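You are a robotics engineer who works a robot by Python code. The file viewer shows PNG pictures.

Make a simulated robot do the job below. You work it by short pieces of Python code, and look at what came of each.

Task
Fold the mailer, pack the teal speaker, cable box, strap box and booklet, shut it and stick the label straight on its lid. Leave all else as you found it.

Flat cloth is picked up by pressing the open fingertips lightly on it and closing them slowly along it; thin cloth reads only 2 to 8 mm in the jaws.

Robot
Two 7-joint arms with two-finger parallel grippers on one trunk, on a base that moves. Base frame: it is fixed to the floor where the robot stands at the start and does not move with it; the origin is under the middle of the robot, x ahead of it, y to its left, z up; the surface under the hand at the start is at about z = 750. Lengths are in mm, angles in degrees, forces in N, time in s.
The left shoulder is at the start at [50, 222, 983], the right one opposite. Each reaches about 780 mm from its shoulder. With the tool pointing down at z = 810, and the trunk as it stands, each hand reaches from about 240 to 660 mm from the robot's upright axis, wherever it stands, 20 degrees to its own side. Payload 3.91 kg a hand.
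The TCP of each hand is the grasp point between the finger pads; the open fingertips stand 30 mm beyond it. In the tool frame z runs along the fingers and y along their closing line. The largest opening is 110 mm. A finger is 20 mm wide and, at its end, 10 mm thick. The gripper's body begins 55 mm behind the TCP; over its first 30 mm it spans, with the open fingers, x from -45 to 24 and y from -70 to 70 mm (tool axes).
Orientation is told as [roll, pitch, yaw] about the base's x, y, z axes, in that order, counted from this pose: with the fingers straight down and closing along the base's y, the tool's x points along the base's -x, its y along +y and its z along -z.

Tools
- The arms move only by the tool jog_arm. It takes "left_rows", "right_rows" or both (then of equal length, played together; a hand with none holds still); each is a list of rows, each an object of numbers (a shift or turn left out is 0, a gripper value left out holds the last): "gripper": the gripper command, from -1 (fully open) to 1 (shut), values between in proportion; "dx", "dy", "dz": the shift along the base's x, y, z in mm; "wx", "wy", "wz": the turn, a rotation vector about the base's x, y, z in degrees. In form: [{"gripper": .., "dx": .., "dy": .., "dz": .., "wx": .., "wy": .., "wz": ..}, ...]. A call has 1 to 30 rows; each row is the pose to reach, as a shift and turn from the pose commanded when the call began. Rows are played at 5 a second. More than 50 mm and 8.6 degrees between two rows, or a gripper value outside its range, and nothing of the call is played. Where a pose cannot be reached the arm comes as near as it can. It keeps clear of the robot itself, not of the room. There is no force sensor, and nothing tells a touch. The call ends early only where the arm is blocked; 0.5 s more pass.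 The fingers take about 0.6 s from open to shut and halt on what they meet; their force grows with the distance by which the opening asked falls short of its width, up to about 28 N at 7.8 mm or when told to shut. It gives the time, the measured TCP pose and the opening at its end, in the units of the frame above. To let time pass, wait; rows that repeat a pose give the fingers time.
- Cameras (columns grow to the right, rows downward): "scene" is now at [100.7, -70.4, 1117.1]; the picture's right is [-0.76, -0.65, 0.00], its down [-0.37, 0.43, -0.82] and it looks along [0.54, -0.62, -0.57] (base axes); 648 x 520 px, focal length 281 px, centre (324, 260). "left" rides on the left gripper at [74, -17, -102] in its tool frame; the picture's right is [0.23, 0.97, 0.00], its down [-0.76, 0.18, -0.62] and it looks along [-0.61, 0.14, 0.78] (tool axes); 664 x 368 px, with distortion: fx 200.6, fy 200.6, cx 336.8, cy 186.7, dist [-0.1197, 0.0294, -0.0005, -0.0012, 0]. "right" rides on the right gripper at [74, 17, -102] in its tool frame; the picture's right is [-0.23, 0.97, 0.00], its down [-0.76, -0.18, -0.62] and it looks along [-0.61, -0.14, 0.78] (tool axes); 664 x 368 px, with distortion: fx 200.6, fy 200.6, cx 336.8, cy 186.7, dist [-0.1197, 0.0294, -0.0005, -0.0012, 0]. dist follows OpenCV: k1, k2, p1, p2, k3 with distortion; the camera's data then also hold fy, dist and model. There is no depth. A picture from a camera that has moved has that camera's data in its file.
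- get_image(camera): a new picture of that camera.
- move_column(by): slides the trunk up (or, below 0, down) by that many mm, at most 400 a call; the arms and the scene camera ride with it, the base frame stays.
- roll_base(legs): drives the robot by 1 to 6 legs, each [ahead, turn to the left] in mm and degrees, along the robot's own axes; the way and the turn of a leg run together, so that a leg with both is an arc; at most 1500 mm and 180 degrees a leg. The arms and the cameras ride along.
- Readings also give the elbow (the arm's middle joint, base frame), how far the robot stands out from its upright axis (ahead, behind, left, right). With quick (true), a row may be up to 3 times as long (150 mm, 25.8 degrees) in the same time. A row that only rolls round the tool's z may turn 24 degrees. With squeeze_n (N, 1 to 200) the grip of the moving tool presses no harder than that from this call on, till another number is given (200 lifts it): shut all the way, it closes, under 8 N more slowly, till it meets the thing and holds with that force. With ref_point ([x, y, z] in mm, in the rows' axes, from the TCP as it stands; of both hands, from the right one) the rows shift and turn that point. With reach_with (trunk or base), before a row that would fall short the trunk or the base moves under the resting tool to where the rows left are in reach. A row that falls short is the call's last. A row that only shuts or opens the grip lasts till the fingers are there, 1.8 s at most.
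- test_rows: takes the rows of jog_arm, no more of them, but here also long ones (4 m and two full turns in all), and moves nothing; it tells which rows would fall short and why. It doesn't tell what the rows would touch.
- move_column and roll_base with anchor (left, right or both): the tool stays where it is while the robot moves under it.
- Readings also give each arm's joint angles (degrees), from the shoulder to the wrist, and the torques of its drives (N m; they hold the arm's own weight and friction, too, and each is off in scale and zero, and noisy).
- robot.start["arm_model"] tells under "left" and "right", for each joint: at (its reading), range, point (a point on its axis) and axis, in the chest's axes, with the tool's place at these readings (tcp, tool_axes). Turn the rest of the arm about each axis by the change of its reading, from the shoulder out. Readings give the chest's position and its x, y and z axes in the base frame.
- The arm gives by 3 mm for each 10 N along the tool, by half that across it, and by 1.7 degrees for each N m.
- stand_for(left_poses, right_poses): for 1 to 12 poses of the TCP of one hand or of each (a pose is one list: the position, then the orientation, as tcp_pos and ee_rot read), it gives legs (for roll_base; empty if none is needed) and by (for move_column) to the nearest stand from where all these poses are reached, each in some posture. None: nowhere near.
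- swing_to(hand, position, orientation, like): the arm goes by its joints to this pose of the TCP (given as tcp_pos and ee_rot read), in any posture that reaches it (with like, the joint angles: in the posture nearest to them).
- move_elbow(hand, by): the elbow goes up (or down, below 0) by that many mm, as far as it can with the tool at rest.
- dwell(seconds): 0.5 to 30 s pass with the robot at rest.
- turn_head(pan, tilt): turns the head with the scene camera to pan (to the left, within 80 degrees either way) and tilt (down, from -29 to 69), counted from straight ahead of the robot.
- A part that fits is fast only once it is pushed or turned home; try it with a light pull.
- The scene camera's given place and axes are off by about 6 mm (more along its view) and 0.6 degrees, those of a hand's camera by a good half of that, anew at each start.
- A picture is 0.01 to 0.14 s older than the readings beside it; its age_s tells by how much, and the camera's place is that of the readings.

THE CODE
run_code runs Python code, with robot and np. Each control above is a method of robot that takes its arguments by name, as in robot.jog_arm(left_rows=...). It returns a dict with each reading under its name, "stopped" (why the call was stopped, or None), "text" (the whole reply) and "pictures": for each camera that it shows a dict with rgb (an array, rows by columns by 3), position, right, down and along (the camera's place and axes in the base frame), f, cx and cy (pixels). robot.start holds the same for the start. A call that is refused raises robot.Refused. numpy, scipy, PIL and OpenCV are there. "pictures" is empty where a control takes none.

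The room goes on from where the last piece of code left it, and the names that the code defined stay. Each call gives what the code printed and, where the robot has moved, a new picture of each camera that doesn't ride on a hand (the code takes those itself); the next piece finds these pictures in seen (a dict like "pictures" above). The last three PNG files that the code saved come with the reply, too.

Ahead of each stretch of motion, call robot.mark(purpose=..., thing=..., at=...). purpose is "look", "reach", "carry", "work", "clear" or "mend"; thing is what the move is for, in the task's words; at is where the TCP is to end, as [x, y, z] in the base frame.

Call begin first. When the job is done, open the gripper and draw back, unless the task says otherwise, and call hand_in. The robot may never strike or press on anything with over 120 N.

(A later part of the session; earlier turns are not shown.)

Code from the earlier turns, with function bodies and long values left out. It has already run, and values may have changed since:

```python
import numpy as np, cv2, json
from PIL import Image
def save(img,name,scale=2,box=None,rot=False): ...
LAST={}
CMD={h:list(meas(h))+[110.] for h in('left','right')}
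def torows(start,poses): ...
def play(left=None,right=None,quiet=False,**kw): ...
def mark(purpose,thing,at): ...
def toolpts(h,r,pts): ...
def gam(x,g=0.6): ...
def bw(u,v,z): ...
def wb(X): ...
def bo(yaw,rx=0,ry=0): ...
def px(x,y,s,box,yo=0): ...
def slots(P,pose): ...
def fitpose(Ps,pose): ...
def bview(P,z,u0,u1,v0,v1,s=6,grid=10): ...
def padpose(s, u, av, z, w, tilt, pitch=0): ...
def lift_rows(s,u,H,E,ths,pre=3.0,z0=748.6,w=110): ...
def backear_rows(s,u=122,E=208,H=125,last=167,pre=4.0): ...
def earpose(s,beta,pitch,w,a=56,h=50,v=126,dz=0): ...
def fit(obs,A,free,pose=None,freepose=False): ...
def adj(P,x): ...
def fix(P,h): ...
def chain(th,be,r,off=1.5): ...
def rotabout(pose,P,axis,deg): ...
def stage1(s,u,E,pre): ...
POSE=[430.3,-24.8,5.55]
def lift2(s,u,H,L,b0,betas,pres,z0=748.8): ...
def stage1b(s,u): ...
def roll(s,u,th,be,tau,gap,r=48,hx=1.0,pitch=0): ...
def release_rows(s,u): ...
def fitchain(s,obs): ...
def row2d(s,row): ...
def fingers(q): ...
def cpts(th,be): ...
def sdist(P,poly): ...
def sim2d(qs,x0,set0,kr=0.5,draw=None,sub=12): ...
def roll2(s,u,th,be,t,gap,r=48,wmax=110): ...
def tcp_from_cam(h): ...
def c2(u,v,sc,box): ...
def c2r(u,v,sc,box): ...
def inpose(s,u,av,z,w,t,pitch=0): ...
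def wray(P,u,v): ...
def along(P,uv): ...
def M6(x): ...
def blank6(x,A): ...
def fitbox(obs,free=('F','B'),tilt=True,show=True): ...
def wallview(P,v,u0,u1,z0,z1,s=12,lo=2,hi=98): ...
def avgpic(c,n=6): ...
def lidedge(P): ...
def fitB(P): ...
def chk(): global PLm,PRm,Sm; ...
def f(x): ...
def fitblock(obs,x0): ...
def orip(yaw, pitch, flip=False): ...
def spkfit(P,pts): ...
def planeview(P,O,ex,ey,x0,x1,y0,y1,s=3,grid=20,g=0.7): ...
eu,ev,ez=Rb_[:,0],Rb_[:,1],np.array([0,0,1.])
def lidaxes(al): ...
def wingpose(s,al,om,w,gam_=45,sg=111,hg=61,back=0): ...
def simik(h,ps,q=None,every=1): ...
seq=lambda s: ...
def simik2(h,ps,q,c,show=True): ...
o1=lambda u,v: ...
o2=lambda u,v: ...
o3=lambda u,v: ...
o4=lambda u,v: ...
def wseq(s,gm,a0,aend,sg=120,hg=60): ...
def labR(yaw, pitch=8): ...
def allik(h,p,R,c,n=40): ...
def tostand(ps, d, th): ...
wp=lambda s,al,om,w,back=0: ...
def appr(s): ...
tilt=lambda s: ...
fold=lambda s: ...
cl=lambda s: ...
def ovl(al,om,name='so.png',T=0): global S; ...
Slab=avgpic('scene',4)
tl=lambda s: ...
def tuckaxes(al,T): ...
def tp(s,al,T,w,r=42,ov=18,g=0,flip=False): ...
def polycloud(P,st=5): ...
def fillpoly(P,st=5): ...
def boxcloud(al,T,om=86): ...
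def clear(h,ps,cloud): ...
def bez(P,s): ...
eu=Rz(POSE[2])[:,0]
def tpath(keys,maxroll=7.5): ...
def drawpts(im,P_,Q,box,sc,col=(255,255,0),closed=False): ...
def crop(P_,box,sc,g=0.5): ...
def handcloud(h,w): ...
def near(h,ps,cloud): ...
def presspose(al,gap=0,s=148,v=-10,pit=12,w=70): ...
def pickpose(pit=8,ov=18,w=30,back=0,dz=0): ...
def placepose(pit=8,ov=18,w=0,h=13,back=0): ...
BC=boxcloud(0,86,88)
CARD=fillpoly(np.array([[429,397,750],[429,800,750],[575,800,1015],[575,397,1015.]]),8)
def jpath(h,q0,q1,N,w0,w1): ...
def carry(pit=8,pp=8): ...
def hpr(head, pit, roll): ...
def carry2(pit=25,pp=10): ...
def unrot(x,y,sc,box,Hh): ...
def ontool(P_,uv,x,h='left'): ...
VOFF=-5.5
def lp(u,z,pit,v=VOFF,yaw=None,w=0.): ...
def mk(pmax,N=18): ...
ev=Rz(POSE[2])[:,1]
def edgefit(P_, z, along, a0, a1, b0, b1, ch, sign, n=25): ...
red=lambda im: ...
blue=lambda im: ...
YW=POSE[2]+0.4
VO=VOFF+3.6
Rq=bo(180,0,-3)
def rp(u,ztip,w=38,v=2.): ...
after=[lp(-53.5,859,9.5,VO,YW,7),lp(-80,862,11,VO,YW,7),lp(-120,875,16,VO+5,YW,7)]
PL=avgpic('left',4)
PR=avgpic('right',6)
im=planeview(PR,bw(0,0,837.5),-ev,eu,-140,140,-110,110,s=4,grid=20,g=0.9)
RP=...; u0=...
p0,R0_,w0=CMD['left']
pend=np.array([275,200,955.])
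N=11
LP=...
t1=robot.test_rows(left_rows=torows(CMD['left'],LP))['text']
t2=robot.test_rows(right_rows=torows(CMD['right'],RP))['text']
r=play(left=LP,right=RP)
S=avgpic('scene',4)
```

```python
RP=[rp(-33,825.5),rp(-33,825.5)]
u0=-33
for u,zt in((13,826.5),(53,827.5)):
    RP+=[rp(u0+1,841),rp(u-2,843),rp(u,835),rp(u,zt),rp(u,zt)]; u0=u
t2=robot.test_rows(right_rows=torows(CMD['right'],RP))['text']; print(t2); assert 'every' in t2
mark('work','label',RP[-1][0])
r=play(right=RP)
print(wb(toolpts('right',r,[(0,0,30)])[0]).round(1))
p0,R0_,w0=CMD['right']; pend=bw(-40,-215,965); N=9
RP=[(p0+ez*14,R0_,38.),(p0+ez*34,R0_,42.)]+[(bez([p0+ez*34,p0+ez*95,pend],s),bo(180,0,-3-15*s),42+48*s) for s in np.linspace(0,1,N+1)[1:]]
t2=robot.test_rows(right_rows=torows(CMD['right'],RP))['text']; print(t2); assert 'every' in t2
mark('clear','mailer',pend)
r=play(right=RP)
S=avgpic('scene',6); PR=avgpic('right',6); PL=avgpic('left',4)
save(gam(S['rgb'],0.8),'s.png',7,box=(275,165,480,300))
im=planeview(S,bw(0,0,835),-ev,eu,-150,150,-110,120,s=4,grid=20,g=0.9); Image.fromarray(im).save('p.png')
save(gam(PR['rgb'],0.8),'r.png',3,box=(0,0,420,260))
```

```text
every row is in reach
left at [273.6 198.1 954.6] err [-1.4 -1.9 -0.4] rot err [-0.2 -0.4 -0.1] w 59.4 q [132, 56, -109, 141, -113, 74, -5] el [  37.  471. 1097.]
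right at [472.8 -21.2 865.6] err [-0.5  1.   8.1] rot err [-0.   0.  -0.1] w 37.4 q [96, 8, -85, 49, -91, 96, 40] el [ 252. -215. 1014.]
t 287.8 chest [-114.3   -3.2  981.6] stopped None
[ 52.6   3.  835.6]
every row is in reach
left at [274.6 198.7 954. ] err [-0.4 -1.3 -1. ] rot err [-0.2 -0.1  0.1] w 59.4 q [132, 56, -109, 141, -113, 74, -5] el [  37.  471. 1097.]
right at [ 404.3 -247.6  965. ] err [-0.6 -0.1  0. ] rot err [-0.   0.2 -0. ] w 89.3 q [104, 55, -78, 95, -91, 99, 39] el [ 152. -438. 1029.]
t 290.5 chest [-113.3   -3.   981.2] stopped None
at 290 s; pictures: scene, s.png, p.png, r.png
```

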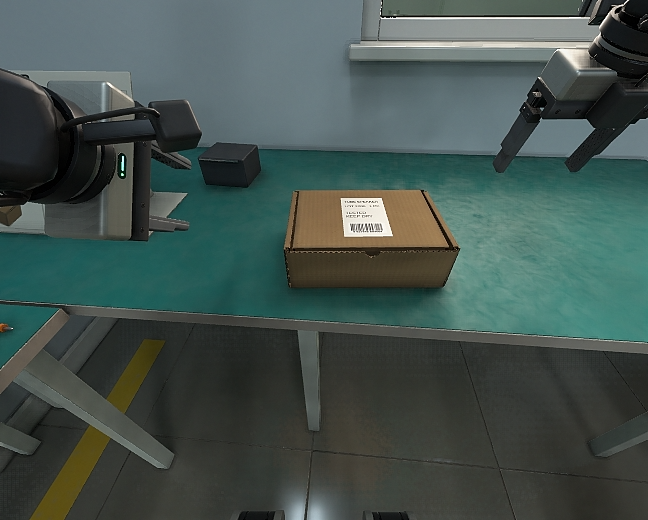

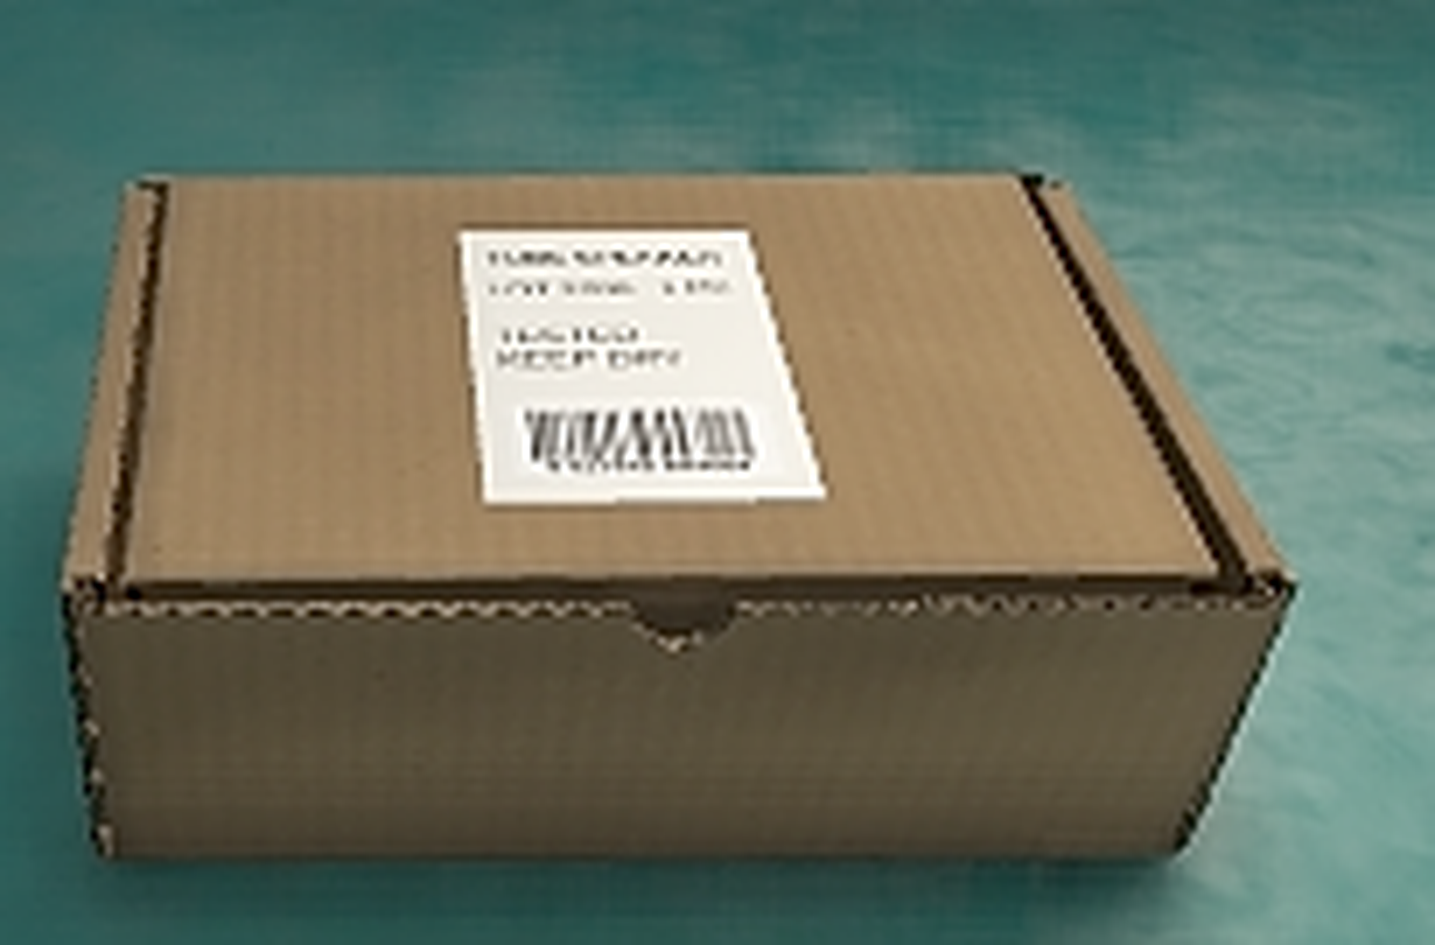

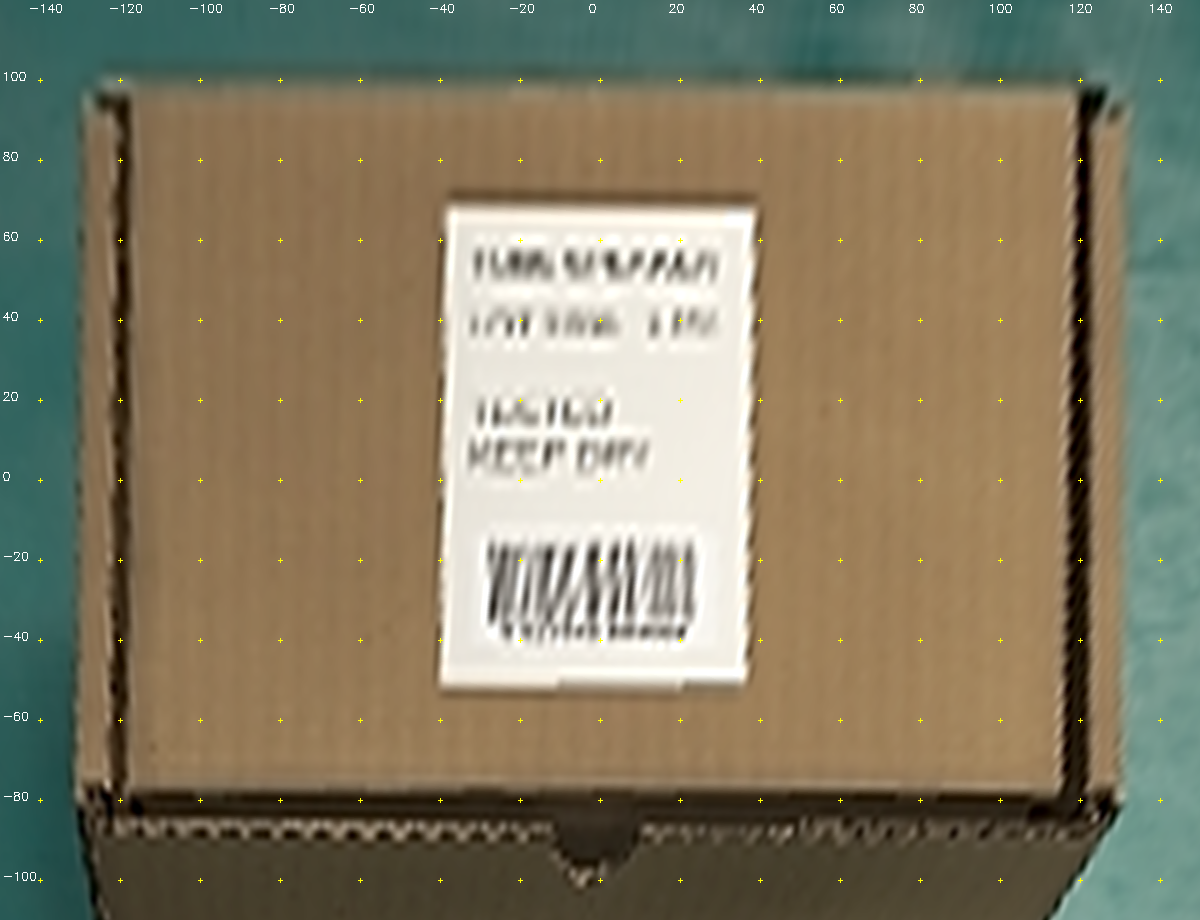

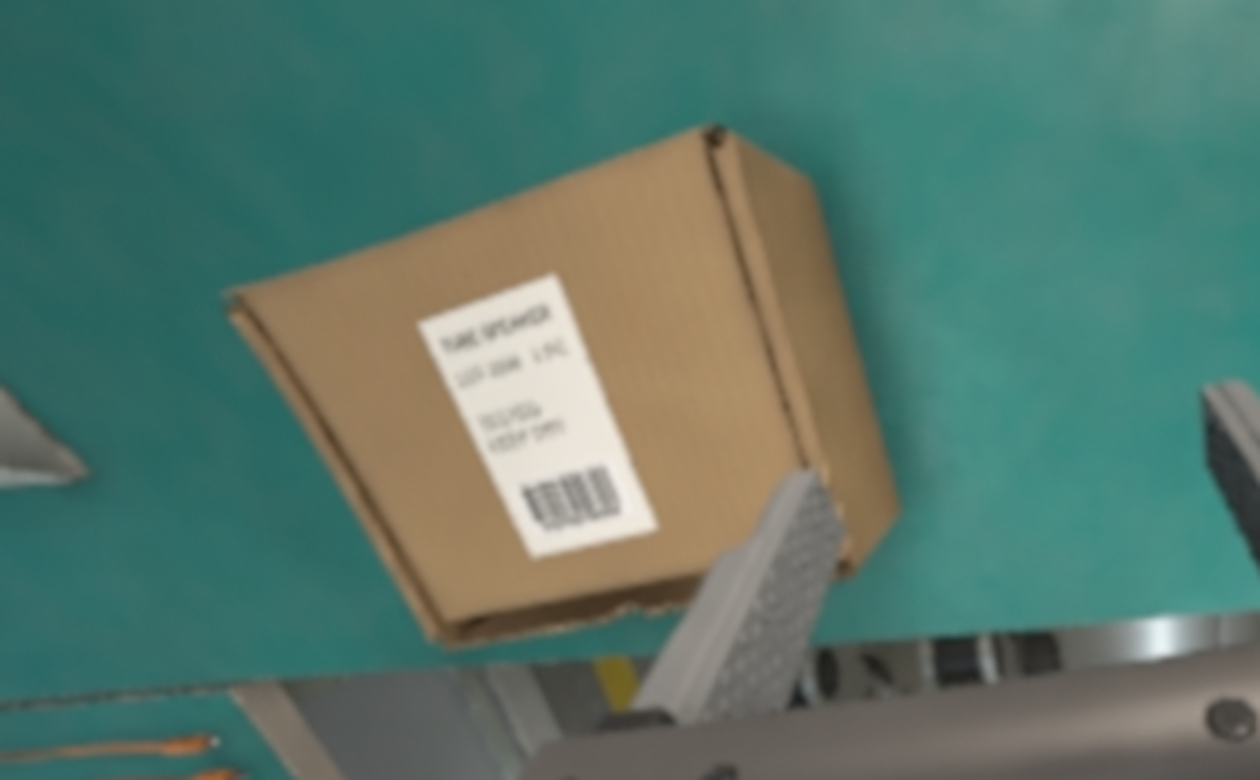

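```python
e0=edgefit(S,835,'v',-100,100,-88,-68,red,1)
r=robot.dwell(seconds=3); LAST['r']=r
S=avgpic('scene',6); PR=avgpic('right',6)
print('lid front edge before/after',e0,edgefit(S,835,'v',-100,100,-88,-68,red,1))
print('scene: label left',edgefit(S,835,'u',-45,60,30,48,blue,-1),'label right',edgefit(S,835,'u',-45,60,-48,-30,blue,1))
print('scene: lid left',edgefit(S,835,'u',-60,80,110,121,red,-1),'lid right',edgefit(S,835,'u',-60,80,-121,-108,red,1))
print('right: lid rear',edgefit(PR,836,'v',-60,60,85,115,red,-1),'label far',edgefit(PR,836,'v',-28,32,62,85,blue,-1))
def cr(P_): return np.array(Image.fromarray(gam(P_['rgb'],0.8)).resize((972,780),Image.LANCZOS))
Image.fromarray(np.hstack([cr(Slab),cr(S)])).save('s.png')
```

```text
lid front edge before/after (-2.2, -79.4, 3.22) (-2.16, -79.4, 3.22)
scene: label left (-1.14, 38.4, 1.57) label right (-0.97, -37.9, 0.28)
scene: lid left (-0.28, 117.6, 0.32) lid right (-1.49, -118.0, 0.33)
right: lid rear (0.54, 102.6, 0.1) label far (0.49, 70.6, 0.06)
at 293 s; pictures: scene, s.png
```

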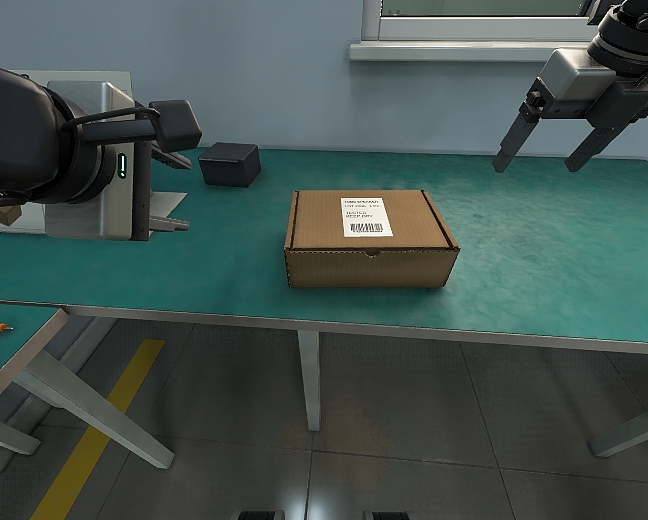

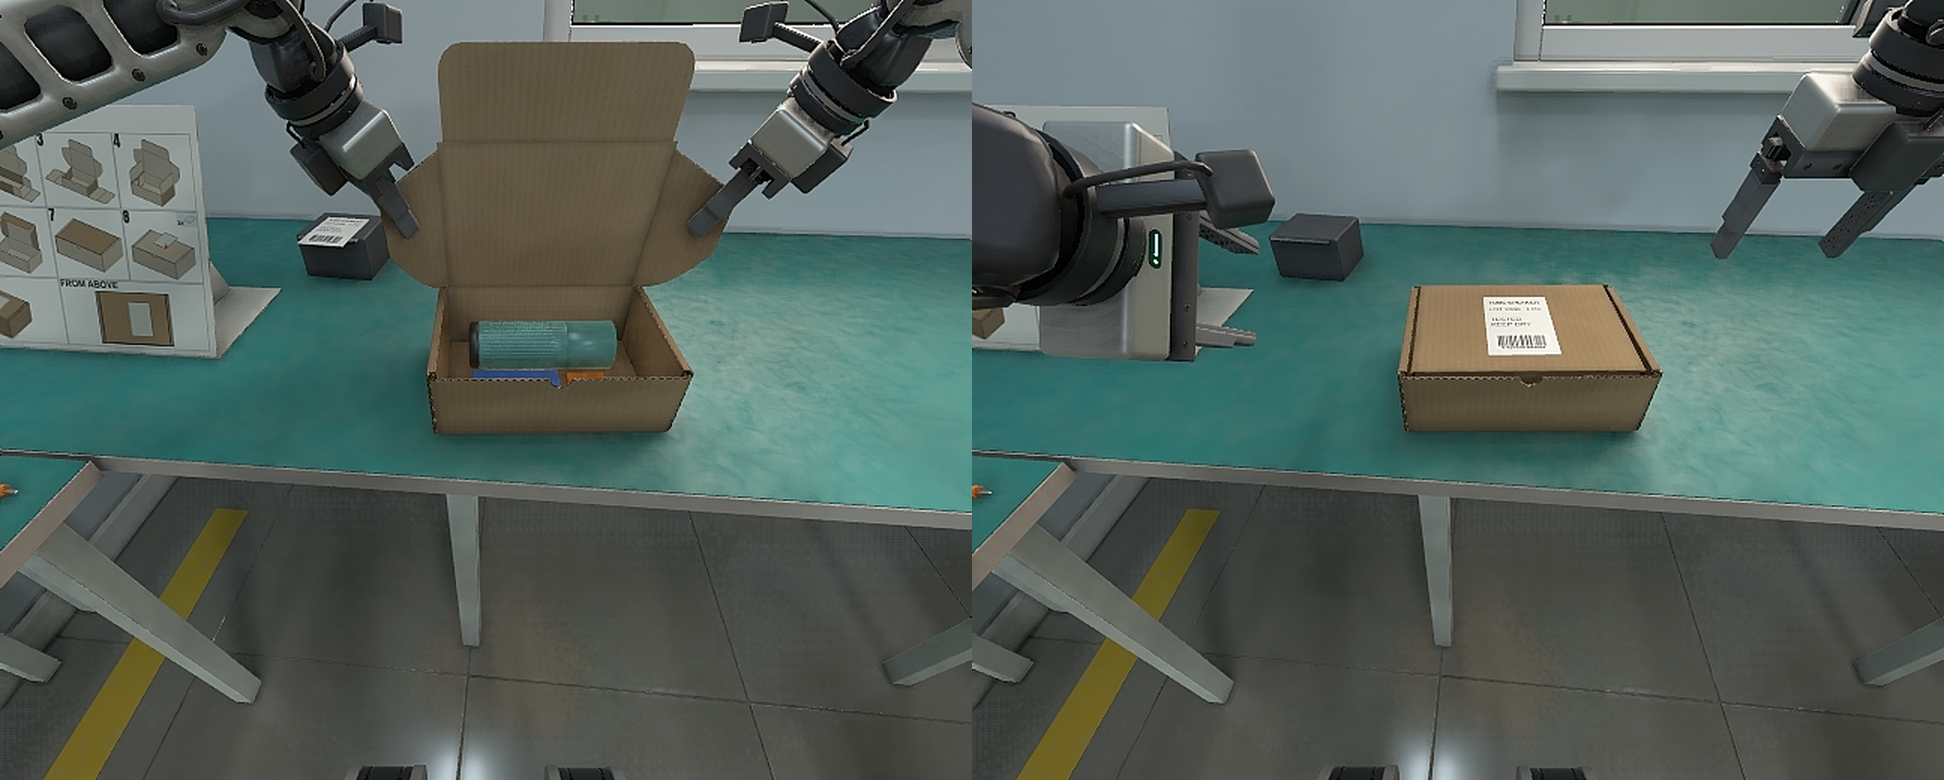

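Request:
hand_in()

```text
Handed in.
```

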